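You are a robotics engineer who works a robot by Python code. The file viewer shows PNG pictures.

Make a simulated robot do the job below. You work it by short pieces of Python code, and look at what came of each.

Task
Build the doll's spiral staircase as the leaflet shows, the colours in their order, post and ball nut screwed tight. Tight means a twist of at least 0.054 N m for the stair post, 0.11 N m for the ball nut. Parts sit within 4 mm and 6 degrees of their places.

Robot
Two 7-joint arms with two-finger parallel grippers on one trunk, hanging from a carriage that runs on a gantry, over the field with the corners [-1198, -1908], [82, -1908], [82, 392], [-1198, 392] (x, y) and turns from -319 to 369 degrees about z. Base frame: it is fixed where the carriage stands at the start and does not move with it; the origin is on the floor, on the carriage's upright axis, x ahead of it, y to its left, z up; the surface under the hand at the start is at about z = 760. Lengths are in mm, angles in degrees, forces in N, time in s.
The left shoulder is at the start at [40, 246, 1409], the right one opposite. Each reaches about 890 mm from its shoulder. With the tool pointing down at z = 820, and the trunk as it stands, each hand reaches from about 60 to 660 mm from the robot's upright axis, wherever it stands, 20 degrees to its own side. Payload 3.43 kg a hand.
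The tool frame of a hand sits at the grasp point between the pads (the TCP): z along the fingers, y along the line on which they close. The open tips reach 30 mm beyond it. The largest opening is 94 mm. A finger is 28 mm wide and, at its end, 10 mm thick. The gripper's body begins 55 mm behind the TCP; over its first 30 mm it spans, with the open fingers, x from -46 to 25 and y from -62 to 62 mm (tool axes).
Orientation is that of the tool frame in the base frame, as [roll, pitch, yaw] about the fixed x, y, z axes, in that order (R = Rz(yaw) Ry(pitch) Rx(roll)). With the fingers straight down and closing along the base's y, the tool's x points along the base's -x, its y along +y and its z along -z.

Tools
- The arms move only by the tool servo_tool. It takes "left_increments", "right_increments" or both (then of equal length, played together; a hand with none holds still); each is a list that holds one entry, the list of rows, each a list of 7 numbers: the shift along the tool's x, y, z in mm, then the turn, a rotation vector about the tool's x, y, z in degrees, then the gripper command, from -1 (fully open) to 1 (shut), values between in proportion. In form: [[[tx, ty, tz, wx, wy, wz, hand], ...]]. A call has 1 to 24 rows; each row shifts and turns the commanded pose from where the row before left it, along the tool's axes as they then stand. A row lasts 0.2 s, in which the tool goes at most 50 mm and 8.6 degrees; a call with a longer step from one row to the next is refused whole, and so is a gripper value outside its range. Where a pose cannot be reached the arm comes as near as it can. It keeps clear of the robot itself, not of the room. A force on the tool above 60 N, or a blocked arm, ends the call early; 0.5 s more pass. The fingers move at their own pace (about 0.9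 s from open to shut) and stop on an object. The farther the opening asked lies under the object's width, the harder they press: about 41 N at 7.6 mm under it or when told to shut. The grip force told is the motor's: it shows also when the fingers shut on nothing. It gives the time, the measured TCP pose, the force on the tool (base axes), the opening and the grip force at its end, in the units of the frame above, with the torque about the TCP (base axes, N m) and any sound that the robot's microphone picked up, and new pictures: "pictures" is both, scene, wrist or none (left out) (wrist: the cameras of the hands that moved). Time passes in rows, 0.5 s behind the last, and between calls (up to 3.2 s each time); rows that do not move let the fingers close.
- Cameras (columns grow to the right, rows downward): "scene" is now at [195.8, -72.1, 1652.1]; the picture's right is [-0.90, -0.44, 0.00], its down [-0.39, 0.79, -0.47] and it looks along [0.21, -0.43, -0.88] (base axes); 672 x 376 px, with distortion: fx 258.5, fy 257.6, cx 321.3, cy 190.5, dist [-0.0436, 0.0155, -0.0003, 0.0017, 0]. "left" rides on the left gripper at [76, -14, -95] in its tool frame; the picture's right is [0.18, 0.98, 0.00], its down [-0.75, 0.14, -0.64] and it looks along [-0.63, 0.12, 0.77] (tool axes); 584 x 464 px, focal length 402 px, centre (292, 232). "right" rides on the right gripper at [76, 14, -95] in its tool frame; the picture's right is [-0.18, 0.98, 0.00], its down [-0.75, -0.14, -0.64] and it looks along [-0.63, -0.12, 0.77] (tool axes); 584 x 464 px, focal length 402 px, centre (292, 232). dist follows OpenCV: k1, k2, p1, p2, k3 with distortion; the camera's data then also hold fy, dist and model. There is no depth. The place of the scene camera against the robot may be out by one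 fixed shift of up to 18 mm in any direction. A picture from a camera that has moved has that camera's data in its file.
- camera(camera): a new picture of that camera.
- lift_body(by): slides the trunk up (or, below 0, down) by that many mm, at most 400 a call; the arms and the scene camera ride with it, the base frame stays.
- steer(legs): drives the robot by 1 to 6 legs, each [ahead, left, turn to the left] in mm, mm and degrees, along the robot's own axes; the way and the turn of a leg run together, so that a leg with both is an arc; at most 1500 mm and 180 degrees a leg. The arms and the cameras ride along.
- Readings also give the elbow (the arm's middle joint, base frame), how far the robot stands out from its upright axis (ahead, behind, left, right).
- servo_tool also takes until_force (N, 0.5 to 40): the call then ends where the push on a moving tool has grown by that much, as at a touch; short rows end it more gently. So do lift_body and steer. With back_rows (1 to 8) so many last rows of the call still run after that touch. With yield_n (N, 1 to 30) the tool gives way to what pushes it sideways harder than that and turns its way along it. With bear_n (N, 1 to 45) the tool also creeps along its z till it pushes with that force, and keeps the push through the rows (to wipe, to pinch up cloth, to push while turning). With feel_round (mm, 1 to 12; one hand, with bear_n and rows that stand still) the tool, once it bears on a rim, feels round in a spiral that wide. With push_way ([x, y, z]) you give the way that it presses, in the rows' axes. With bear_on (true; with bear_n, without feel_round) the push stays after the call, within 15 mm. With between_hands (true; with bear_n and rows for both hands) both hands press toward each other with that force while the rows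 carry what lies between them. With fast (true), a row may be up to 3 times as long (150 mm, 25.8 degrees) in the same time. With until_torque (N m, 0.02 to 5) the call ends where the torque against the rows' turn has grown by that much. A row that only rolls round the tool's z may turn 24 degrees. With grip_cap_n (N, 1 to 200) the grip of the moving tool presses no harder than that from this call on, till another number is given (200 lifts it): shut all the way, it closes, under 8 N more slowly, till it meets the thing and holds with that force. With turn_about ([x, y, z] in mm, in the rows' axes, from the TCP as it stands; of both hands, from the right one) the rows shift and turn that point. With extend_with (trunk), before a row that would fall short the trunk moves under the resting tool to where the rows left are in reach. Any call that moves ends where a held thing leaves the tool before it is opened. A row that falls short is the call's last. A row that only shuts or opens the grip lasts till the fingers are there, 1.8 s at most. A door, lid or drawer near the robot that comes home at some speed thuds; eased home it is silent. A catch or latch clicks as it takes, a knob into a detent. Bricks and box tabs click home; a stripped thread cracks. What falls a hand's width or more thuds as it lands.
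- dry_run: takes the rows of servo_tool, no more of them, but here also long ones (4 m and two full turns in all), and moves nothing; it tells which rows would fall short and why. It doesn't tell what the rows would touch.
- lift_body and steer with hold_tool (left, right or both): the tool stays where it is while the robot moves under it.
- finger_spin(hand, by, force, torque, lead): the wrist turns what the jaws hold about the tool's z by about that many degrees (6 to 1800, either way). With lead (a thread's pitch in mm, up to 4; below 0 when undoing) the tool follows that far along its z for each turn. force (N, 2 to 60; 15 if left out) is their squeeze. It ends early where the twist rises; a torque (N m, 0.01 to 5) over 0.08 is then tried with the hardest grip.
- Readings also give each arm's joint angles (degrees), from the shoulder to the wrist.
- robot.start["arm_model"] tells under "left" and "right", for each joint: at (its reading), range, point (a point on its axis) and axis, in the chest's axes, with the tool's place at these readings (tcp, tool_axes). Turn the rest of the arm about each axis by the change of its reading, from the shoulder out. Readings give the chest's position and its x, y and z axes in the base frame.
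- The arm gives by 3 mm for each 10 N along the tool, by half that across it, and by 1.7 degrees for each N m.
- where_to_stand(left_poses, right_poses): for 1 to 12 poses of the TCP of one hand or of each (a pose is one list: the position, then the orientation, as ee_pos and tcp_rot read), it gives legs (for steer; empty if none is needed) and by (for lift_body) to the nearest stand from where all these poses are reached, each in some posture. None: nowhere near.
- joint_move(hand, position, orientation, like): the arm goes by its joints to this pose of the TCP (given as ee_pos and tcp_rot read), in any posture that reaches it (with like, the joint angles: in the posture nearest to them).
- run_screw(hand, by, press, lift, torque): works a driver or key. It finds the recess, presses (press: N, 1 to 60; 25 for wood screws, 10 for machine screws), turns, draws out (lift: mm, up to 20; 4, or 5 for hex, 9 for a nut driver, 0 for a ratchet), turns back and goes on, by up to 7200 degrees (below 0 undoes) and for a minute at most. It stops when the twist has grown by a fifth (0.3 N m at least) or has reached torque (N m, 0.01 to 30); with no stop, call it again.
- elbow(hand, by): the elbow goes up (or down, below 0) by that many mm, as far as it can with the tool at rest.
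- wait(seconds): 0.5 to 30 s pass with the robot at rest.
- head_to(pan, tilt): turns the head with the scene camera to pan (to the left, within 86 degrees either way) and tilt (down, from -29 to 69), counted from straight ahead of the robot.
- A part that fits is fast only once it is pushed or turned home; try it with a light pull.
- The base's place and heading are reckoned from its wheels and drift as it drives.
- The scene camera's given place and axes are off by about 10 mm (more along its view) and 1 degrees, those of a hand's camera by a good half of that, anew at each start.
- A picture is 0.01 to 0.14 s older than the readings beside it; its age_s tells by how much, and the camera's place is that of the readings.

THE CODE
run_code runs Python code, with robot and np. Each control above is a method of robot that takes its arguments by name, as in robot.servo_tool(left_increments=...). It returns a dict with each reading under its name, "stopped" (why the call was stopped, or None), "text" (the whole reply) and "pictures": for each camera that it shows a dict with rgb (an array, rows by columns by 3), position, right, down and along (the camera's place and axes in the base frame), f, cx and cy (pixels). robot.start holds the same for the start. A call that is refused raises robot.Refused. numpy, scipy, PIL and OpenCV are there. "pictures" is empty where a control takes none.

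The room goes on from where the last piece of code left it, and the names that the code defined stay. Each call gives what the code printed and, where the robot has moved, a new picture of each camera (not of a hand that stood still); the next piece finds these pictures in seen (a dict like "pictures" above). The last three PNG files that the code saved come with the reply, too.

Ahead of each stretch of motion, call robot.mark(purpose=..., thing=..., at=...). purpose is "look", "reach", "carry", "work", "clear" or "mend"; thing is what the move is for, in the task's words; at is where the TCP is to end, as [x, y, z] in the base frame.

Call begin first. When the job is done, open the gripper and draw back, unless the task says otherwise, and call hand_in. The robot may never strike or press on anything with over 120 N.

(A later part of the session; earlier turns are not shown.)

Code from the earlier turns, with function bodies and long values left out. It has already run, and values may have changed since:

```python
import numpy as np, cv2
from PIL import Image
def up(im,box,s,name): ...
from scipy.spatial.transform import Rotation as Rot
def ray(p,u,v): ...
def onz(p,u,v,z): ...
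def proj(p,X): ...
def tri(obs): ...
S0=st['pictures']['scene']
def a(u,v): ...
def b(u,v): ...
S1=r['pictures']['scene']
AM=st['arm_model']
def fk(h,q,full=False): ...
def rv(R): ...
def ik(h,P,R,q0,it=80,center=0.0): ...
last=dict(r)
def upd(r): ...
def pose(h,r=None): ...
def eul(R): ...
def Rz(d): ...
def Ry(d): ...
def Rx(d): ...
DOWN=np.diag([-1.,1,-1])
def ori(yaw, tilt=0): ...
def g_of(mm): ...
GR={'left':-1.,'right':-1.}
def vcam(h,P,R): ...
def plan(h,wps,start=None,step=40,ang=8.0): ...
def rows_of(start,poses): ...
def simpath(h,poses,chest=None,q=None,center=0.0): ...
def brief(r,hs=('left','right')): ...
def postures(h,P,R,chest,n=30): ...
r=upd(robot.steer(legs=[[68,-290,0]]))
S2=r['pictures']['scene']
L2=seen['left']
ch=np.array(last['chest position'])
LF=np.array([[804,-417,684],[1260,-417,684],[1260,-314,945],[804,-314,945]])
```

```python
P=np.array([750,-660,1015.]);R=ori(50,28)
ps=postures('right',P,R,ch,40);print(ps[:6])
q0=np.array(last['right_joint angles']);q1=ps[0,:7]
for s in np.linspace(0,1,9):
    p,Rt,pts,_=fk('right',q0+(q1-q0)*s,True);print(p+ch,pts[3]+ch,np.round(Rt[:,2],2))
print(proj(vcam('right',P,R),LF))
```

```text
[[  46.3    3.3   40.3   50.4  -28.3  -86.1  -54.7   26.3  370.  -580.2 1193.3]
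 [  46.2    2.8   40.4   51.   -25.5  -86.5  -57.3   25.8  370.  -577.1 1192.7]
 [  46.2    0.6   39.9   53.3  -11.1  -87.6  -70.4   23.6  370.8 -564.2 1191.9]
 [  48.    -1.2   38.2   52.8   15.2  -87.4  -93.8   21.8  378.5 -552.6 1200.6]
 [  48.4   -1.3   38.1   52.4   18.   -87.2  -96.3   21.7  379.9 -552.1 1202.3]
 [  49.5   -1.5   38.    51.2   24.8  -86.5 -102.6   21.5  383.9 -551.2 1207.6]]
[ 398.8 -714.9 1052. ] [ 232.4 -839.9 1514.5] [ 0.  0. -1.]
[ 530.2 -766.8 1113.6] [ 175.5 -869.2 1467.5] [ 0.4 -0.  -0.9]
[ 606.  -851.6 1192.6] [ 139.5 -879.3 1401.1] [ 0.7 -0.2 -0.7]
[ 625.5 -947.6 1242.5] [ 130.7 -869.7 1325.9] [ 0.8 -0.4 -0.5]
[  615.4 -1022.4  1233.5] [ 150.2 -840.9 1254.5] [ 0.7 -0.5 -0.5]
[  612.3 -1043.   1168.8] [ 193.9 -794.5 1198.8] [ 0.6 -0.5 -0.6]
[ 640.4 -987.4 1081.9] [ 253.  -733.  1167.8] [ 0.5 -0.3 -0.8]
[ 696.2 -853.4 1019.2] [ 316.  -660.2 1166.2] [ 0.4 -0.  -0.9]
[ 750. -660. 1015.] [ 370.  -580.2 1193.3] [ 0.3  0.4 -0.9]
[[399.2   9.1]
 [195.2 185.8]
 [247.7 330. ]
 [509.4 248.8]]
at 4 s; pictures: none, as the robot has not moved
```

```python
for seed in ([79,36,-106,42,-45,28,55],[90,36,-125,48,-35,35,68]):
    q1,e,ea=ik('right',P-ch,R,seed,it=200);print(q1,e,ea)
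    for s in np.linspace(0,1,9):
        p,Rt,pts,_=fk('right',q0+(q1-q0)*s,True);print(p+ch,pts[3]+ch,np.round(Rt[:,2],2))
```

```text
[  79.5   37.2 -104.7   44.2  -45.6   25.9   56.9] 0.000714992293617193 8.206678199829097e-05
[ 398.8 -714.9 1052. ] [ 232.4 -839.9 1514.5] [ 0.  0. -1.]
[ 415.6 -786.4 1045.8] [ 176.7 -865.2 1485.7] [ 0.1  0.1 -1. ]
[ 421.4 -825.3 1017. ] [ 143.1 -878.  1436.1] [ 0.1  0.1 -1. ]
[ 435.4 -827.4  973.1] [ 138.3 -878.1 1378. ] [ 0.2  0.2 -0.9]
[ 467.5 -799.   930. ] [ 162.9 -865.8 1324.9] [ 0.2  0.3 -0.9]
[ 518.5 -753.6  903.3] [ 211.6 -842.3 1289.5] [ 0.2  0.4 -0.9]
[ 584.8 -707.7  903.2] [ 274.3 -809.2 1280.3] [ 0.2  0.5 -0.8]
[ 663.3 -674.6  937.3] [ 338.4 -768.2 1300.8] [ 0.2  0.5 -0.9]
[ 750. -660. 1015.] [ 391.7 -721.4 1348.7] [ 0.3  0.4 -0.9]
[  85.7   37.1 -122.3   49.3  -32.1   31.4   70.5] 0.01962019606146387 0.0022541879671438584
[ 398.8 -714.9 1052. ] [ 232.4 -839.9 1514.5] [ 0.  0. -1.]
[ 408.3 -780.8 1040.5] [ 175.  -865.6 1485.6] [ 0.1  0.1 -1. ]
[ 411.  -810.4 1005.7] [ 141.  -878.3 1434.8] [ 0.1  0.2 -1. ]
[ 424.6 -801.9  957.9] [ 137.7 -877.9 1375.8] [ 0.2  0.3 -0.9]
[ 457.3 -764.8  913.9] [ 165.1 -865.1 1323.6] [ 0.2  0.4 -0.9]
[ 508.  -716.4  888.3] [ 216.7 -841.3 1291.4] [ 0.2  0.5 -0.8]
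[ 574.4 -675.6  890.1] [ 281.  -808.4 1287.8] [ 0.2  0.5 -0.8]
[ 656.  -656.   927.7] [ 344.5 -768.5 1315.5] [ 0.2  0.5 -0.8]
[ 750. -660. 1015.] [ 394.1 -723.8 1371.2] [ 0.3  0.4 -0.9]
at 4 s; pictures: none, as the robot has not moved
```

```python
robot.mark(purpose="look",thing="leaflet",at=[750,-660,1015])
try:
    r=upd(robot.joint_move(hand='right',position=[750,-660,1015],orientation=eul(R),like=[79.5,37.2,-104.7,44.2,-45.6,25.9,56.9]))
    brief(r)
    R3=robot.camera(camera='right')['pictures']['right']
    Image.fromarray(R3['rgb'][:360,150:550][::-1,::-1]).resize((1400,1260),Image.BICUBIC).save('a.png')
except robot.Refused as e: print(e)
```

```text
t 8.9 stopped: None chest [70.0, -294.8, 1409.2]
  left [603.9, -326.0, 1046.7] [180.0, 0.0, -179.5] F [0.6, -0.2, -0.3] T [0.01, 0.0, -0.05] gap 94.1 gf 0.1 q [32.6, -13.9, -32.4, 74.3, 20.2, -110.0, 15.3] elb [305.4, -144.6, 1149.6]
  right [750.0, -660.1, 1015.1] [179.9, 27.9, -130.1] F [-0.5, -0.6, -0.2] T [0.0, -0.03, 0.02] gap 94.1 gf 0.1 q [78.3, 38.0, -101.3, 44.1, -47.7, 24.3, 54.8] elb [390.5, -724.3, 1346.2]
at 9 s; pictures: scene, right, a.png
```

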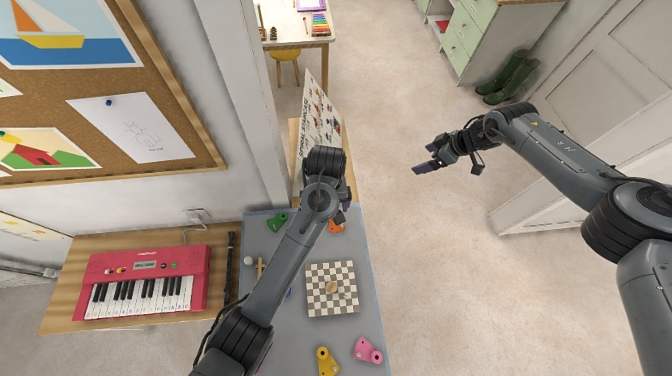

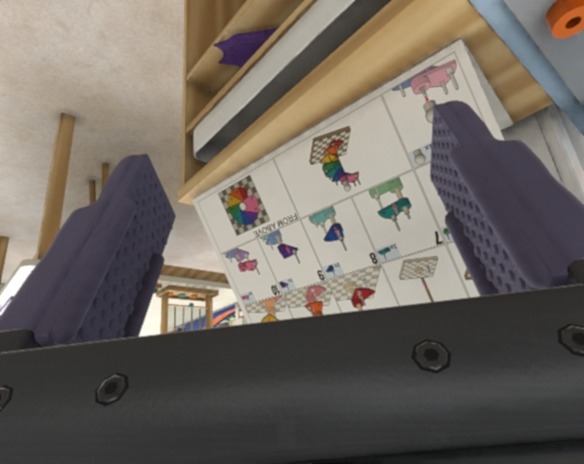

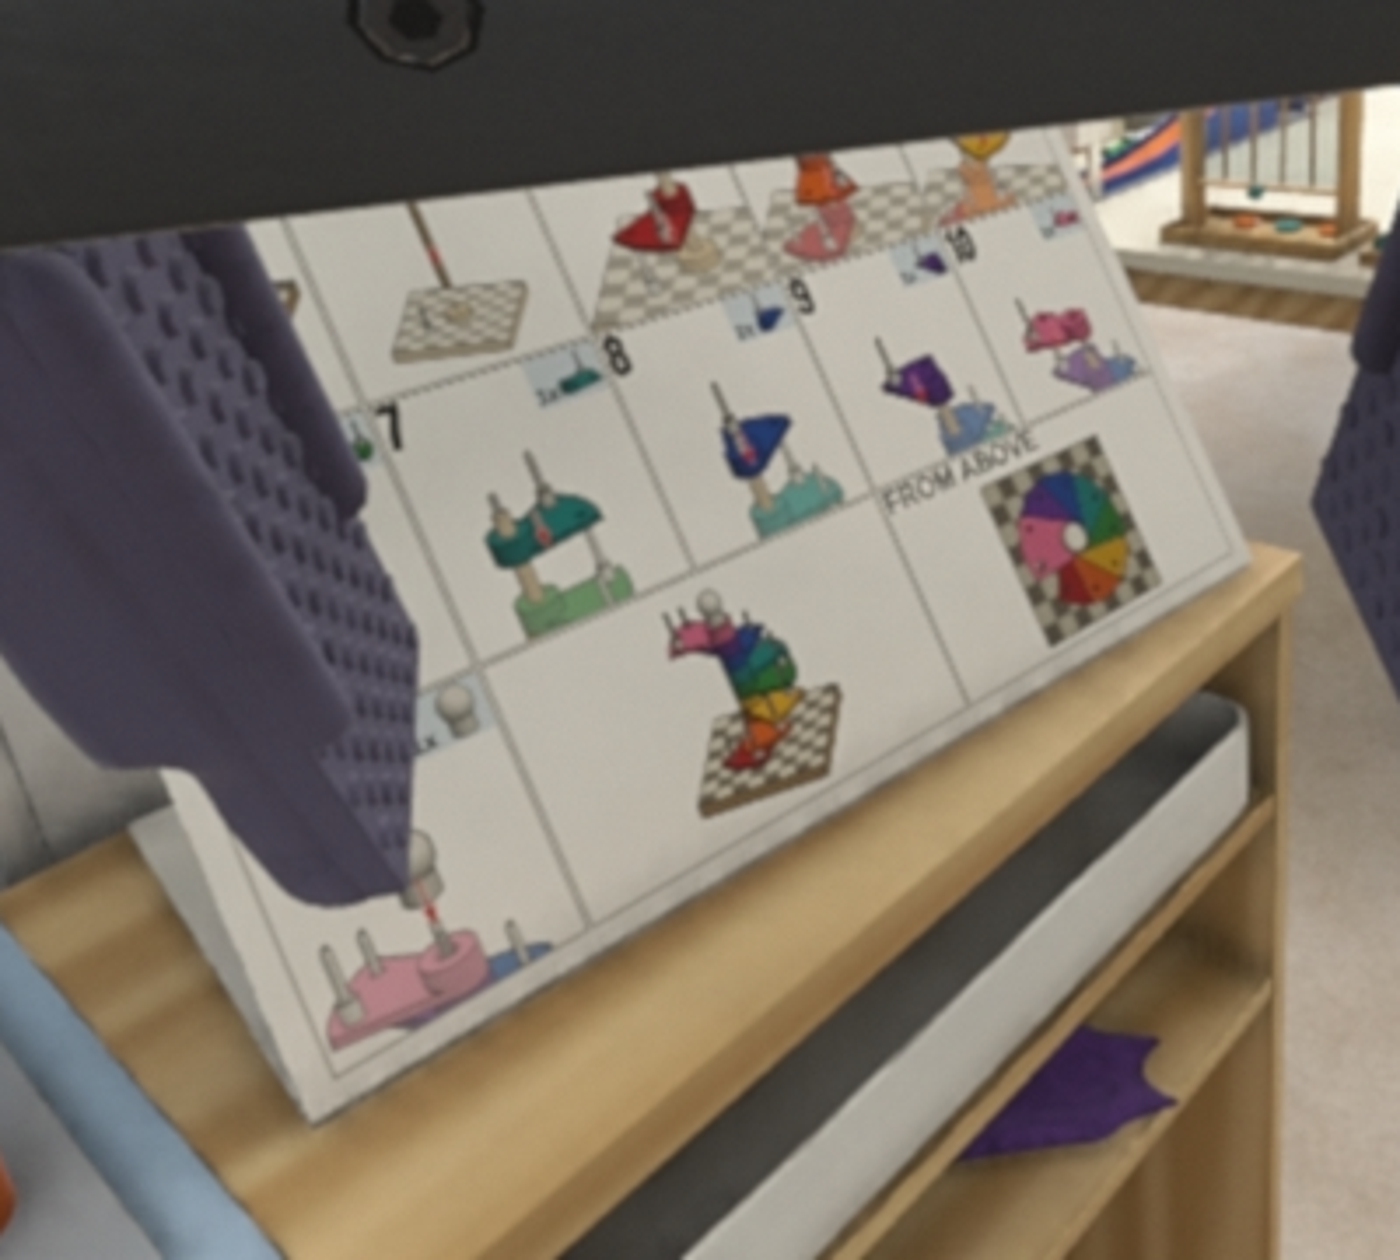

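```python
S3=seen['scene']
def c3(u,v): return (550-(u+.5)/3.5-.5+0,360-(v+.5)/3.5-.5)
BL=tri([(R3,*c3(313,1123)),(L2,192,156),(S0,*b(918,538))]);print(BL)
BR=onz(R3,*c3(1250,562),BL[0][2]);print(BR)
TR=np.array([1260.8,-314.3,945.1])
def rect(p,O,U,V,W,H,im=None):
    u,v=np.meshgrid(np.linspace(0,1,W),np.linspace(0,1,H))
    X=O+u.reshape(-1,1)*U+v.reshape(-1,1)*V
    q=proj(p,X).reshape(H,W,2).astype(np.float32)
    return cv2.remap(p['rgb'] if im is None else im,q[...,0],q[...,1],cv2.INTER_CUBIC)
def avg(cam,n=4):
    ps=[robot.camera(camera=cam)['pictures'][cam] for i in range(n)]
    p=dict(ps[-1]);p['rgb']=np.mean([q['rgb'] for q in ps],0).round().astype(np.uint8);return p
U=BR-BL[0];V=BR-TR;V[0]=0
O=BL[0]-V*1.15-U*.05
i1=rect(R3,O,U*1.1,V*1.2,1300,850);Image.fromarray(i1).save('a.png')
i2=np.vstack([rect(S0,O,U*1.1,V*1.2,900,600),rect(S3,O,U*1.1,V*1.2,900,600)]);Image.fromarray(i2).save('b.png')
```

```text
(array([ 763.6, -399.8,  750.1]), [1.1, 6.7, 6.2])
[1196.7 -460.5  750.1]
at 9 s; pictures: a.png, b.png
```

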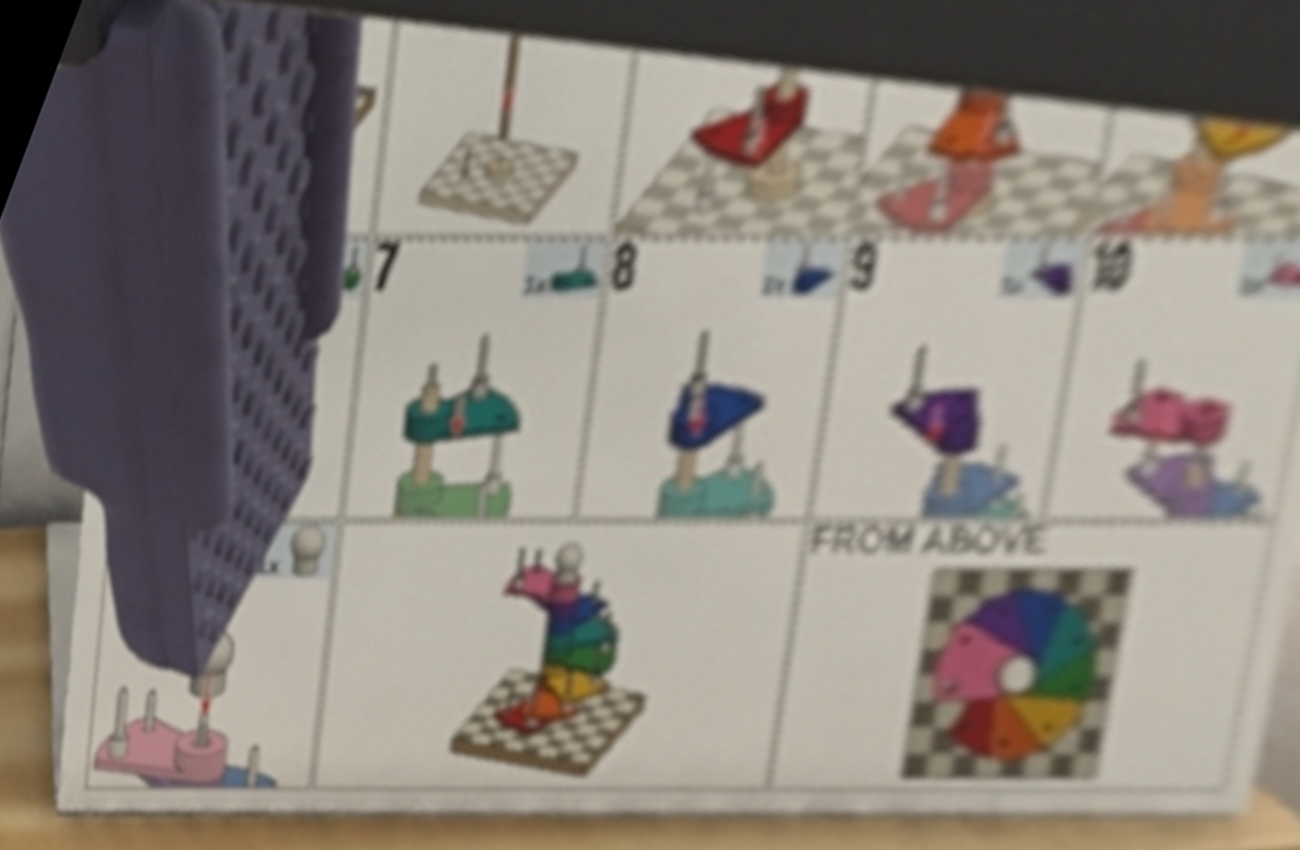

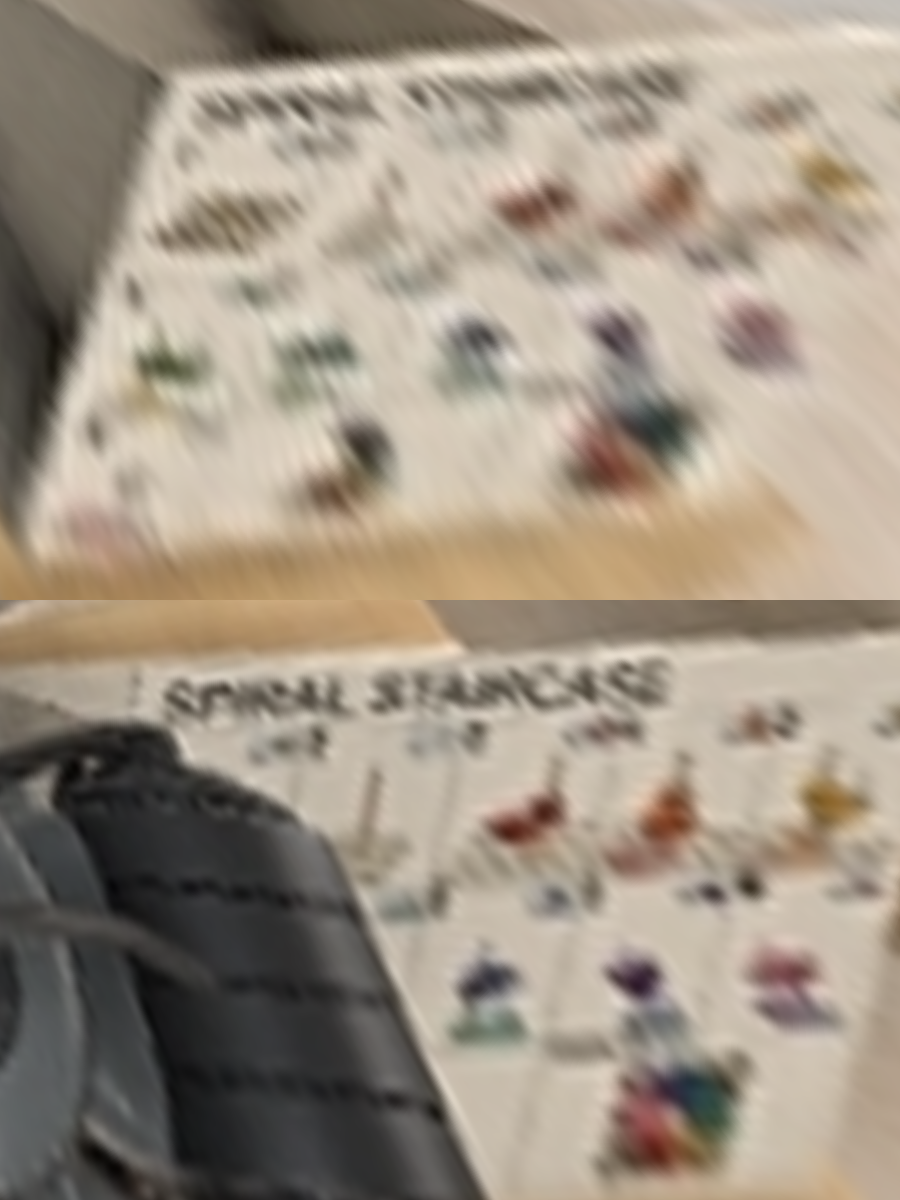

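```python
def rotv(ax,deg):
    return Rot.from_rotvec(np.radians(np.asarray(deg,float)).reshape(-1,1)*np.array(ax,float)).as_matrix()
def allik(h,P,R,chest=None,A=None,d7=6):
    chest=np.array(last['chest position'] if chest is None else chest,float)
    A=np.array(last['chest axes']).T if A is None else A
    P=A.T@(np.array(P,float)-chest);R=A.T@R
    s=1 if h=='left' else -1
    S=np.array([40,246.2*s,0]);W=P-190*R[:,2]
    def ev(q7,q6):
        R5=(R@DOWN.T)@rotv([0,0,s],-q7)@rotv([0,-1,0],-q6)
        J5=W+78.1*R5[:,:,2]
        v=np.einsum('nji,nj->ni',R5,S-J5)
        th=np.degrees(np.arctan(-v[:,1]/v[:,2]))
        R4=R5@rotv([1,0,0],th)
        E=J5+R4@np.array([31.4,0,283.1])
        return np.linalg.norm(E-S,axis=1)-340.14,-th*s,R4,E
    g7=np.arange(-171,171.1,d7);g6=np.arange(-115,115.1,5.)
    Q7,Q6=np.meshgrid(g7,g6,indexing='ij')
    f,q5,_,_=ev(Q7.ravel(),Q6.ravel());f=f.reshape(Q7.shape)
    i,j=np.nonzero(f[:,:-1]*f[:,1:]<0);a7=g7[i];a6=g6[j]+5*f[i,j]/(f[i,j]-f[i,j+1])
    i,j=np.nonzero(f[:-1]*f[1:]<0);a7=np.r_[a7,g7[i]+d7*f[i,j]/(f[i,j]-f[i+1,j])];a6=np.r_[a6,g6[j]]
    if not len(a7): return np.zeros((0,11))
    f,q5,R4,E=ev(a7,a6)
    u=np.einsum('nji,nj->ni',R4,S-E)
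    q4=np.degrees(np.arctan2(u[:,0],u[:,2])-np.arctan2(-31.3,338.7))
    R3_=R4@rotv([0,-1,0],-q4)
    e=Rot.from_matrix(R3_).as_euler('YXZ',degrees=True)
    Q=np.c_[-e[:,0],e[:,1]*s,e[:,2]*s,q4,q5,a6,a7]
    lim=np.array(AM[h]['range'])
    m=np.minimum(Q-lim[:,0],lim[:,1]-Q).min(1)
    ok=(np.abs(f)<3)&(m>0)
    res=np.c_[Q,m,E@A.T+chest][ok]
    return res[np.argsort(-res[:,7])]
x=allik('right',P,R);print(x[:3]);print(fk('right',x[0,:7])[0]+ch)
for dz in (0,100):
  for z in (995,925):
    for yaw in (0,45,90):
        x=allik('right',(428,-327,z),ori(yaw),ch+[0,0,dz]);print(dz,z,yaw,len(x),x[:1])
print('left')
for dz in (0,100):
    print(allik('left',(470,-90,800),ori(0),ch+[0,0,dz])[:2])
    for yaw in (-20,-45,-70,-90):
        print(yaw,allik('left',(428,-327,920),ori(yaw,90),ch+[0,0,dz])[:1])
```

```text
[[  79.4   38.2 -104.3   45.1  -45.6   25.4   57.    38.4  391.9 -724.1 1349. ]
 [  79.    38.2 -103.4   44.8  -46.2   25.    56.3   37.8  391.8 -723.8 1347.9]
 [  82.3   38.3 -112.4   47.5  -39.8   28.2   63.    34.6  392.7 -725.6 1359.3]]
[ 747.2 -664.7 1014.9]
0 995 0 9 [[ 105.9   -0.9 -137.8  110.6  -40.     0.3 -165.     7.   443.4 -511.4 1479.7]]
0 995 45 14 [[  91.8   10.5 -120.4  108.5  -60.7   -7.5  141.    23.3  450.8 -572.9 1403.9]]
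0 995 90 14 [[  96.     7.8 -125.5  109.1  -55.1   -5.    98.3   21.5  451.2 -558.4 1426.7]]
0 925 0 24 [[  -1.2    1.2  -34.1  103.8    1.6 -102.2   33.    12.8  130.8 -529.6 1069.7]]
0 925 45 31 [[  79.3   11.  -118.7   98.9  -60.9  -15.   132.2   23.1  441.2 -575.4 1331.4]]
0 925 90 30 [[  79.3   11.  -118.7   98.9  -60.9  -15.    87.2   23.1  441.2 -575.4 1331.4]]
100 995 0 32 [[  -1.6    1.3  -34.    99.5    1.5  -97.4   33.    17.6  128.2 -530.3 1169.5]]
100 995 45 36 [[  75.8   10.1 -120.    94.5  -58.5  -16.4  129.    25.5  436.3 -570.5 1410.8]]
100 995 90 37 [[  77.6    9.  -122.5   94.9  -56.4  -15.    85.4   24.5  439.2 -564.6 1419.7]]
100 925 0 57 [[   6.9    3.   -30.4   81.5  -56.8  -82.7   87.    26.   179.6 -541.6 1175.7]]
100 925 45 59 [[  65.2    8.9 -118.6   82.   -54.6  -20.   118.4   28.4  413.3 -563.4 1353.3]]
100 925 90 60 [[  65.2    8.9 -118.6   82.   -54.6  -20.    73.4   28.4  413.3 -563.4 1353.3]]
left
[[  59.4   31.8 -109.7   80.9  -49.9  -20.   136.1   34.1  362.6  107.4 1245.3]
 [  58.1   32.2 -107.6   80.7  -50.8  -20.9  135.    33.2  358.9  109.3 1241.2]]
-20 [[  -6.5   11.7  -66.9   81.9   49.3   15.4   15.    34.7   81.5   -7.8 1072.3]]
-45 [[   2.1   25.7  -69.7   87.8   27.    18.5   21.    48.7  129.8   72.5 1091.7]]
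-70 [[  21.8   32.5  -85.    84.    15.6   29.5   33.    55.5  221.7  108.6 1129.2]]
-90 [[  33.3   30.3  -90.2   75.7   -0.3   44.8   33.    53.3  276.1   97.2 1151.4]]
[[  19.5   19.3  -45.3   54.8  -42.2  -47.3   75.    41.8  237.    44.3 1208.3]
 [  43.7   22.4  -98.8   54.7  -42.6  -19.1  117.    41.4  328.2   54.2 1270.8]]
-20 [[  -4.1   -2.2  -59.6   48.1   49.3   34.    27.    20.8   99.8  -87.6 1171.5]]
-45 [[   6.1   13.2  -75.6   56.4   36.7   33.5   33.    36.2  151.4    0.4 1175.4]]
-70 [[  16.3   18.2  -77.5   54.5    9.7   47.    27.    41.2  206.7   29.6 1193.3]]
-90 [[  28.5   13.6  -89.5   41.5   -1.8   62.4   27.    36.6  268.2    2.7 1213.9]]
at 9 s; pictures: none, as the robot has not moved
```

```python
TP=dict(red=((622,727),(623,818),(677,796)),orange=((313,160),(364,202),(380,160)),yellow=((781,500),(849,541),(856,487)),green=((158,358),(137,432),(184,425)),teal=((896,870),(810,845),(818,910)),blue=((473,522),(422,476),(397,522)),purple=((926,592),(916,676),(970,663)),pink=((900,321),(829,341),(859,378)))
def az(v): return float(np.degrees(np.arctan2(v[1],v[0])))
TR0={}
for n,(hb,ho,ba) in TP.items():
    H=onz(S0,*a(*hb),778);O_=onz(S0,*a(*ho),765);B=onz(S0,*a(*ba),776)
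    TR0[n]=(H,az(O_-H))
    print(n,H,round(az(O_-H)),round(np.linalg.norm((O_-H)[:2]),1),round(az(B-H)),round(np.linalg.norm((B-H)[:2]),1))
up(L2['rgb'],(180,0,500,180),4,'a.png')
up(S1['rgb'],(455,200,600,320),8,'b.png')
up(S3['rgb'],(400,100,520,190),9,'c.png')
```

```text
red [ 272.8 -105.2  778. ] 118 51.4 158 52.3
orange [ 676.2 -354.5  778. ] 170 50.1 -152 51.5
yellow [ 243.8 -278.5  778. ] 178 52.0 -143 52.0
green [ 684.2 -170.8  778. ] 105 51.5 146 55.6
teal [  88.9 -107.5  778. ] 11 51.8 50 51.7
blue [ 422.  -173.1  778. ] -14 52.9 26 51.6
purple [ 133.7 -265.7  778. ] 107 51.1 146 50.6
pink [ 221.3 -433.2  778. ] 38 51.5 80 52.6
at 9 s; pictures: a.png, b.png, c.png
```

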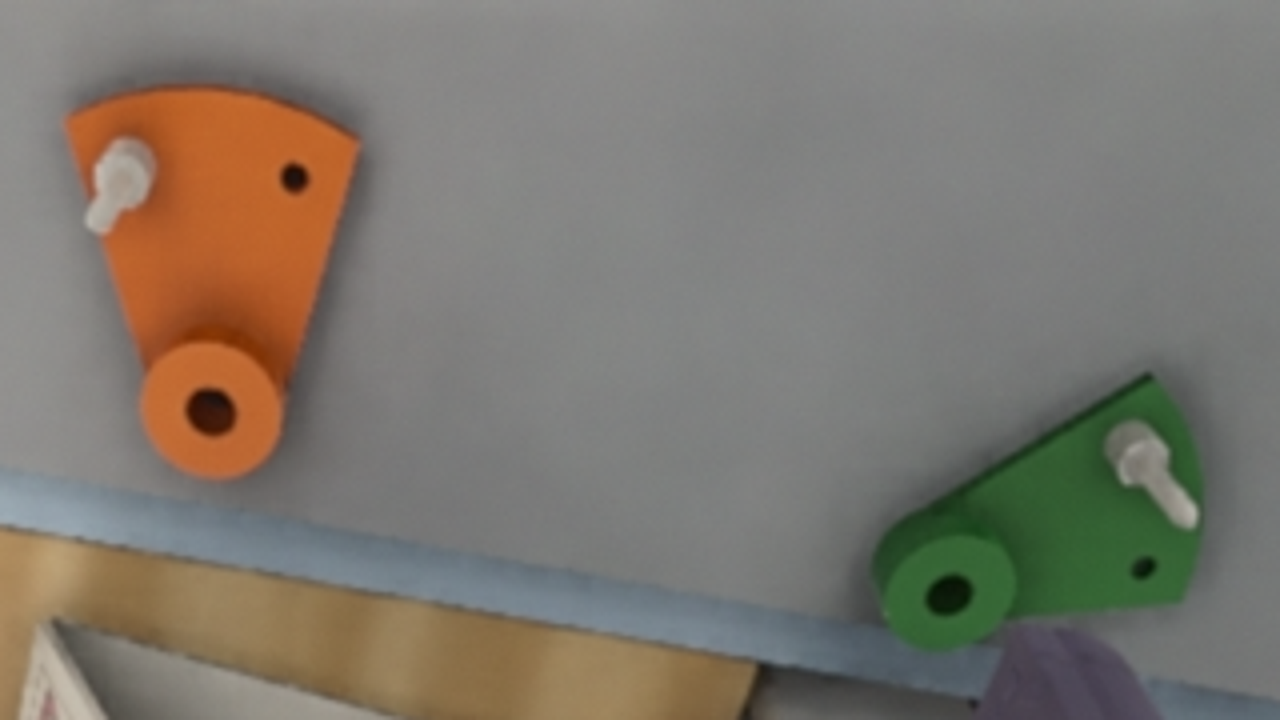

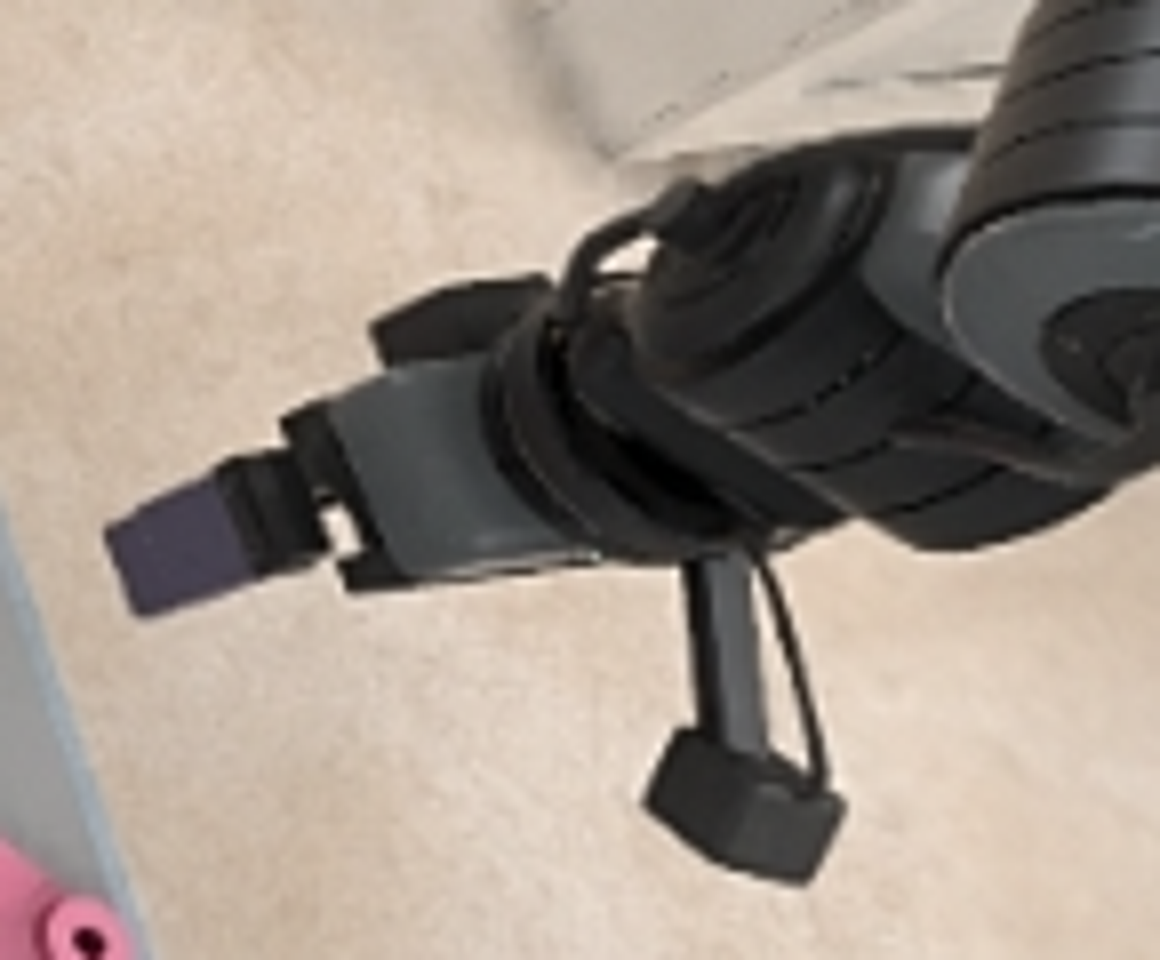

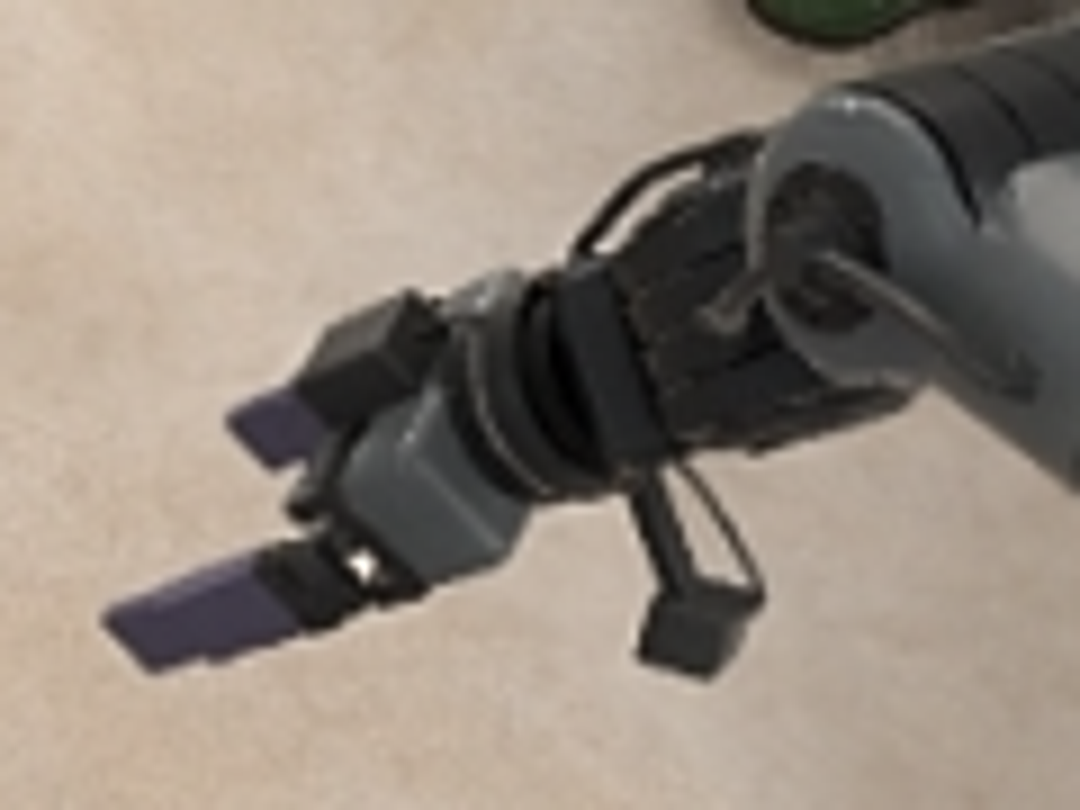

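```python
def slant(A,t=52): return ori(A+180,-t)
def amap(h,X,dz,t=52):
    s=''
    for A_ in range(-180,180,20):
        x=allik(h,X,slant(A_,t),ch+[0,0,dz],d7=10)
        s+=('%3d/%4d '%(x[0,7],x[0,6]) if len(x) else '    .    ')
    return s
for dz in (0,):
  for h in ('left','right'):
    print(h,dz);print('       '+''.join('%8d '%A_ for A_ in range(-180,180,20)))
    print('top    ',amap(h,(428,-327,985),dz));print('bottom ',amap(h,(428,-327,815),dz))
    for n,(H,c) in TR0.items(): print('%-7s'%n,amap(h,(H[0],H[1],792),dz))
```

```text
left 0
           -180     -160     -140     -120     -100      -80      -60      -40      -20        0       20       40       60       80      100      120      140      160 
top       2/ 159   9/-161  21/-150  31/-141  38/-131  32/-133  27/-141  26/-121  20/ -11  17/ -61   4/ -61     .        .        .        .        .        .        .    
bottom      .      3/  39  11/-161  21/-151  31/-141  31/-141  39/-131  41/-130  37/-131  23/-111  21/ -51  15/ -41   7/ -41     .        .        .        .        .    
red      16/ 139  22/ 149  17/ 151  16/ 154  15/ 156  21/-150  25/-146  31/-141  28/-141  23/-148  18/-151  14/-154   7/-153   1/ -21     .      1/ 112   5/ 119  10/ 129 
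orange      .        .        .        .        .        .        .        .        .        .        .        .        .        .        .        .        .        .    
yellow   15/ 152  13/ 154  13/ 159  13/ 157  20/-151  24/ 147  23/ 149  25/-146  17/-152  13/-158  12/-159   4/ -31   0/ -21     .        .        .      0/  76   1/  89 
green       .        .        .        .        .        .        .     36/-121  40/-111  35/ -91  25/ -71     .        .        .        .        .        .        .    
teal     20/ 151  21/ 149  23/ 148  24/ 147  26/ 144  17/ 154  18/-153  21/-151  21/-151  19/-150  15/-146  13/-142   8/-136   2/-131     .      1/ 136   8/ 142  14/ 148 
blue     10/  33  11/  59  18/ 149  14/ 154  21/-151  31/-141  33/-131  41/-129  41/-131  29/-141  19/-151  20/   9  13/ -41  10/  29  10/ -74  10/  19  10/  12  10/  15 
purple   15/ 156  13/ 159  13/ 155  19/ 152  24/ 147  23/ 149  17/-154  15/-152  14/-157  12/-156  13/-155   1/-139     .        .        .        .        .     11/ 149 
pink        .      3/-161  16/-155  21/-151  23/ 148  23/-141  22/-141  26/-145  17/-153   3/-131     .        .        .        .        .        .        .        .    
right 0
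           -180     -160     -140     -120     -100      -80      -60      -40      -20        0       20       40       60       80      100      120      140      160 
top      10/ 149     .        .        .        .        .        .        .      7/ 157  19/ -51  17/-153  20/-131  23/-145  29/-141  31/-140  25/-143  14/-157   7/ 162 
bottom    6/  29     .        .        .      6/ -21   7/ -71  10/  19  15/ -41  25/  -1  22/-146  36/-131  41/-131  39/-132  31/-141  25/-141  19/-151  15/ 153  11/  68 
red         .        .        .        .        .        .        .        .        .        .      9/-141  21/-148  27/-141  30/-141  26/-141  20/-151   7/-161     .    
orange      .        .        .        .        .        .        .        .     15/ -71  28/ -91  34/-111  36/-121  10/  59     .        .        .        .        .    
yellow   10/ 149   1/  85     .        .        .        .      1/ -21   4/ -31   9/ -31  13/  19  17/-154  25/-144  24/-145  25/ 146  21/-151  14/-151  12/ 159  13/ 155 
green       .        .        .        .        .        .        .        .        .        .        .        .        .        .        .        .        .        .    
teal        .        .        .        .        .        .        .        .        .        .      1/-171  15/-152  21/ 149  23/ 149  26/ 143  23/ 148  17/ 150   5/ 159 
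blue        .        .        .        .        .        .        .        .      4/ -61  12/ -91  23/-131  32/-131  36/-131  35/-131  30/-141  18/-147     .        .    
purple   13/ 159   2/ 140     .        .        .        .        .      0/ -21   4/-146  12/-159  12/-159  14/-157  19/ 149  25/ 145  27/ 144  20/ 151  13/ 156  12/ 159 
pink     20/ 149  13/ 139   6/ 129   0/ 120     .        .      3/-146  13/-153  16/-155  18/-153  21/-151  24/-147  23/ 149  18/ 153  15/ 156  15/ 156  15/ 156  17/ 151
at 9 s; pictures: none, as the robot has not moved
```

```python
def amap2(h,X,dz,t=52):
    s=''
    for A_ in range(-180,180,20):
        x=allik(h,X,slant(A_,t),ch+[0,0,dz],d7=10)
        x=x[np.abs(x[:,5])<88] if len(x) else x
        f=lambda y:'%2d'%y[0,7] if len(y) else ' .'
        s+=' %s|%s '%(f(x[x[:,6]<0]),f(x[x[:,6]>0]))
    return s
for dz in (0,-80):
  for h in ('left','right'):
    print(h,dz,'(q7 neg|pos)');print('       '+''.join('%6d '%A_ for A_ in range(-180,180,20)))
    print('top    '+amap2(h,(428,-327,985),dz));print('bottom '+amap2(h,(428,-327,815),dz))
    for n,(H,c) in TR0.items(): print('%-7s'%n+amap2(h,(H[0],H[1],792),dz))
```

```text
left 0 (q7 neg|pos)
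         -180   -160   -140   -120   -100    -80    -60    -40    -20      0     20     40     60     80    100    120    140    160 
top      .| 2   9| 5  21| .  31| .  38| .  32| .  27| 2  26|13  20|17   .|15   .| 1   .| .   .| .   .| .   .| .   .| .   .| .   .| . 
bottom   .| .   .| .  11| 8  21|13  31|13  31|17  39|15  41|13  37| 9  23| 8  18|12   5| 1   .| .   .| .   .| .   .| .   .| .   .| . 
red      .|16   6|22   7|17   3|16  11|15  21|14  25|17  31|17  28|12  23| 3  18| .  14| .   7| .   .| .   .| .   .| 1   .| 5   .|10 
orange   .| .   .| .   .| .   .| .   .| .   .| .   .| .   .| .   .| .   .| .   .| .   .| .   .| .   .| .   .| .   .| .   .| .   .| . 
yellow   .|15   1|13   9|13  11|13  20|17  21|24  22|23  25|17  17|13  13| 3  12| .   0| .   .| .   .| .   .| .   .| .   .| .   .| . 
green    .| .   .| .   .| .   .| .   .| .   .| .   .| .  36|20  40|13  35| 5  25| 0   .| .   .| .   .| .   .| .   .| .   .| .   .| . 
teal     .|20   .|21   4|23   3|24   1|26  11|17  18|13  21| 9  21| 4  19| 0  15| .  13| .   8| .   2| .   .| .   .| 1   .| 8   .|14 
blue     .| .   .| .   3|18  11|14  21|13  31|14  33|18  41|13  41|11  29| 3  19|18  11| 0   1| .   1| 1   .| 0   .| .   .| .   .| . 
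purple   .|15   1|13   2|13  10|19  11|24  12|23  17|15  15|13  14| 7  12| 3  13| .   1| .   .| .   .| .   .| .   .| .   .| .   .|11 
pink     .| .   3| 3  16|14  21|20  21|23  23|23  22|21  26|13  17| 6   3| .   .| .   .| .   .| .   .| .   .| .   .| .   .| .   .| . 
right 0 (q7 neg|pos)
         -180   -160   -140   -120   -100    -80    -60    -40    -20      0     20     40     60     80    100    120    140    160 
top      .|10   .| .   .| .   .| .   .| .   .| .   .| .   .| .   .| 7   .|17  17|13  20| 3  23| .  29| .  31| .  25| .  14| .   6| 7 
bottom   .| .   .| .   .| .   .| .   .| .   .| .   0| 0   2| .  18|15  22| 4  36|11  41|13  39|16  31|15  25|10  19|12   9|15   .| . 
red      .| .   .| .   .| .   .| .   .| .   .| .   .| .   .| .   .| .   .| .   9| 1  21|11  27|14  30|17  26|16  20|16   7| 3   .| . 
orange   .| .   .| .   .| .   .| .   .| .   .| .   .| .   .| .  15| 1  28| 3  34|10  36|16  10|10   .| .   .| .   .| .   .| .   .| . 
yellow   .|10   .| .   .| .   .| .   .| .   .| .   .| .   .| .   8| .  12| 5  17|13  25|18  24|23  21|25  21|18  14|13  11|12   1|13 
green    .| .   .| .   .| .   .| .   .| .   .| .   .| .   .| .   .| .   .| .   .| .   .| .   .| .   .| .   .| .   .| .   .| .   .| . 
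teal     .| .   .| .   .| .   .| .   .| .   .| .   .| .   .| .   .| .   .| .   1| .  15|13  19|21  19|23  21|26  20|23  12|17   1| 5 
blue     .| .   .| .   .| .   .| .   .| .   .| .   .| .   .| .   4| .  12| .  23| 4  32|11  36|13  35|16  30|18  18| 6   .| .   .| . 
purple   .|13   .| 2   .| .   .| .   .| .   .| .   .| .   .| .   4| .  12| 3  12|11  14|13  16|19  16|25  11|27  11|20  11|13   1|12 
pink     .|20   .|13   .| 6   .| 0   .| .   .| .   3| .  13| .  16| .  18| 3  21|11  24|16  21|23  15|18  11|15   3|15   3|15   .|17 
left -80 (q7 neg|pos)
         -180   -160   -140   -120   -100    -80    -60    -40    -20      0     20     40     60     80    100    120    140    160 
top      1| 9  11| .  27| .  36| .  32| .  24| .  18| .  14|13  19|19   .| 7   .| .   .| .   .| .   .| .   .| .   .| .   .| .   .| . 
bottom   .| .   1| 9  12| 7  24| .  31| .  37| 8  41|10  39|13  29|13  22|12   .| .   .| .   .| .   .| .   .| .   .| .   .| .   .| . 
red      .|16   1|15   4|11   3| 7  11| 4  14| 3  21| 7  21| 7  21| 5  12| 3   8| 1   4| .   4| .   .| .   .| .   .| 3   .| 4   .| 9 
orange   .| .   .| .   .| .   .| .   .| .   .| .  29|13  31| 7  27| 3  19| .   3| .   .| .   .| .   .| .   .| .   .| .   .| .   .| . 
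yellow   .|11   2| 4  11| .  14| .  21| 4  22|16  19|18  16|13   4|12   0| 9   1| 0   1| .   .| .   .| .   .| .   .| .   .| .   .| 9 
green    .| .   .| .   .| .   .| .   .| .  27|17  49|22  51|13  52|10  46| 4  39| 7  28|12  10| .   .| .   .| .   .| .   .| .   .| . 
teal     .|13   .|13   1|15   .|16   .|15   1| 6   5| 3  12| 1  11| .  14| .   9| .   7| .   4| .   .| .   .| .   .| 1   .| 8   .|13 
blue     .| .   .|16   2|12  12| 4  25| .  31| .  31| 7  37| 5  35| 7  19| 4   4| 3   .| .   .| .   .| .   .| .   .| .   0| .   .| . 
purple   1| 4   5| 1   9| 2  11| 6  11|14   6|14   4|12   5| 6   1| 3   2| 1   5| .   4| .   .| .   .| .   .| .   .| .   .| 3   .| 7 
pink     .| .  11| 3  21| 1  26| 6  26|18  22|22  22|23  14|19   3|13   2| 1   .| .   .| .   .| .   .| .   .| .   .| .   .| .   .| . 
right -80 (q7 neg|pos)
         -180   -160   -140   -120   -100    -80    -60    -40    -20      0     20     40     60     80    100    120    140    160 
top      .|13   .| 1   .| .   .| .   .| .   .| .   .| .   .| .   .| 0   .| 9  11|11   9| .  13| .  20| .  28| .  31| .  21| .  10| 0 
bottom   .| .   .| .   .| .   .| .   .| .   .| .   .| .   .| .   .| 3   7| 8  30|13  36|11  38| 5  31| .  31| .  21| .  11| 6   1|15 
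red      .| .   .| .   .| .   .| .   .| .   .| .   .| .   .| .   .| .   0| .  10| 7  23|14  30|17  31|15  31|13  25| 9  16| 5   1| . 
orange   .| .   .| .   .| .   .| .   .| .   .| .   .| .  20| .  31|11  40| 3  46| 7  48|13  46|18  34|15   .| .   .| .   .| .   .| . 
yellow   1|10   .| 5   .| .   .| .   .| .   .| .   .| .   .| .   1| .   .| 7   2|13  13|13  20|19  21|17  21| 7  21| .  14| .   7| 3 
green    .| .   .| .   .| .   .| .   .| .   .| .   .| .   .| .   .| .   0| .  15| .  20| 3  16| 6   .| .   .| .   .| .   .| .   .| . 
teal     .| .   .| .   .| .   .| .   .| .   .| .   .| .   .| .   .| .   .| .   4| 7   5|18  11|23  13|27  21|23  21|20  18| 8   8| 3 
blue     .| .   .| .   .| .   .| .   .| .   .| .   .| .   .| .   2| .  17| 6  28| 7  37|13  41|13  41|12  31|11  26| 7  15| 5   .| . 
purple   1| 3   .| 8   .| .   .| .   .| .   .| .   .| .   .| .   6| .   1| 3   .| 6   3|13   8|13  11|16  11|19  11| 7  11| .  11| . 
pink     .|14   .|12   .| 7   .| 1   .| .   .| .   2| .   4| .   5| 0   7| 1  11| 2  15| 7  11|14  15| 7  11| 4   4| 5   1| 5   .| 9
at 9 s; pictures: none, as the robot has not moved
```

```python
VIEWS={'left':[],'right':[]}
CMD={}
def snap(h,n=3):
    p=avg(h,n);P,R=pose(h);p['P']=P;p['R']=R;p['h']=h;p['gap']=last[h+'_finger_gap'];VIEWS[h].append(p);return p
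def mkrows(L=None,Rr=None,step=40,ang=8.0,starts={}):
    ps={h:plan(h,w,start=starts.get(h),step=step,ang=ang) for h,w in (('left',L),('right',Rr)) if w}
    n=max(len(p) for p in ps.values())
    for h in ps: ps[h]+= [ps[h][-1]]*(n-len(ps[h]))
    return ps,{h+'_increments':[rows_of(starts.get(h) or pose(h),ps[h])] for h in ps}
def dry(L=None,Rr=None,**k):
    ps,rows=mkrows(L,Rr,**k);t=robot.dry_run(**rows)['text'];return t
def go(L=None,Rr=None,step=40,ang=8.0,check=True,**k):
    ps,rows=mkrows(L,Rr,step,ang)
    if check:
        t=robot.dry_run(**rows)['text']
        if 'every row is in reach' not in t: raise RuntimeError(t)
    r=upd(robot.servo_tool(**rows,**k))
    for h in ps: GR[h]=ps[h][-1][2];CMD[h]=ps[h][-1]
    brief(r,tuple(ps));return r
robot.mark(purpose="reach",thing="stair post",at=[445,-100,930])
r=go(L=[((445,-100,930),ori(0),g_of(60),8)],Rr=[((635,-540,1015),ori(110,14),-1,8)])
l1=snap('left');r1=snap('right')
```

```text
t 11.0 stopped: None chest [70.7, -296.3, 1408.7]
  left [444.6, -99.9, 931.4] [-179.8, 0.0, 179.6] F [0.2, -0.8, 0.6] T [0.0, 0.03, 0.0] gap 60.1 gf 0.0 q [-8.6, -0.3, -6.8, 111.7, -4.7, -103.2, 10.6] elb [86.0, -53.4, 1070.1]
  right [633.6, -540.1, 1013.6] [-180.0, 13.9, -70.0] F [1.6, 0.0, -0.3] T [0.03, 0.01, 0.02] gap 94.1 gf 0.1 q [89.9, 33.8, -117.2, 71.3, -58.8, 21.4, 21.2] elb [411.3, -707.3, 1395.9]
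  >> left joints allow a turn about the tool's z of: [0.0, -200.0]
  >> right joints allow a turn about the tool's z of: [160.0, -210.0]
at 11 s; pictures: scene, right, left
```

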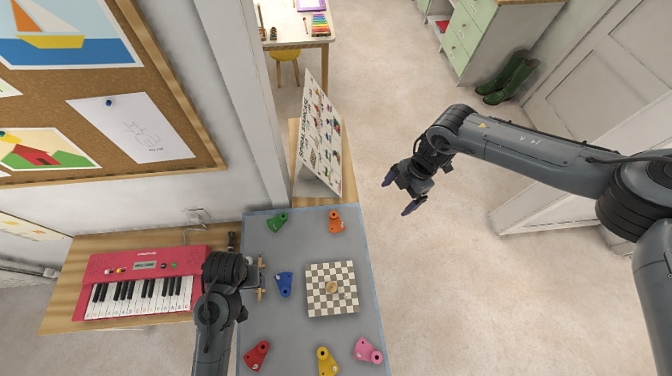

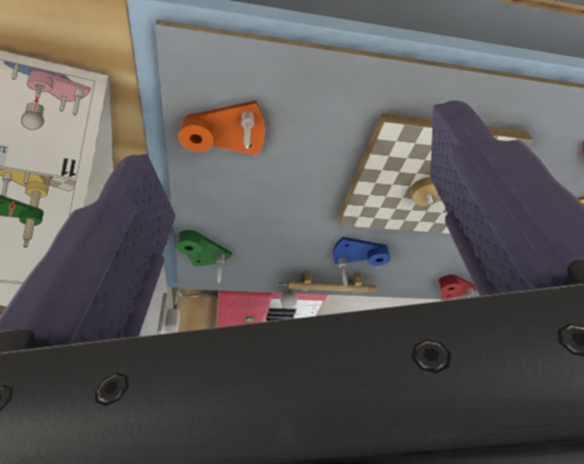

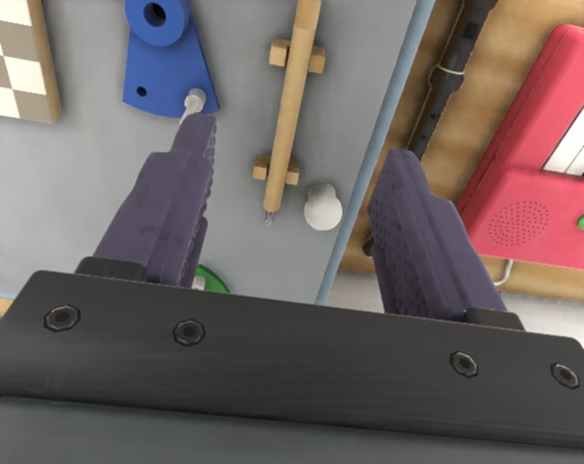

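```python
S4=avg('scene',4)
def zoom(p,box,s,name,pts=None,grid=True,gain=1):
    x0,y0,x1,y1=box
    im=np.array(Image.fromarray(np.clip(p['rgb'][y0:y1,x0:x1].astype(float)*gain,0,255).astype(np.uint8)).resize(((x1-x0)*s,(y1-y0)*s),Image.BICUBIC))
    if grid:
        g=10 if s>=5 else 20
        for x in range((x0//g+1)*g,x1,g):
            X=int((x-x0+.5)*s);cv2.line(im,(X,0),(X,8),(255,255,0),1);cv2.putText(im,str(x),(X-12,20),0,.4,(255,255,0),1)
        for y in range((y0//g+1)*g,y1,g):
            Y=int((y-y0+.5)*s);cv2.line(im,(0,Y),(8,Y),(255,255,0),1);cv2.putText(im,str(y),(10,Y+4),0,.4,(255,255,0),1)
    if pts is not None:
        for u,v in pts:
            if np.isfinite(u) and abs(u)<1e4 and abs(v)<1e4: cv2.circle(im,(int(round((u-x0+.5)*s-.5)),int(round((v-y0+.5)*s-.5))),1,(0,255,0),-1)
    Image.fromarray(im).save(name)
    return lambda u,v:(x0+(u+.5)/s-.5,y0+(v+.5)/s-.5)
za=zoom(l1,(110,0,370,240),5,'a.png')
zb=zoom(r1,(165,90,465,320),5,'b.png')
```

```text
at 11 s; pictures: a.png, b.png
```

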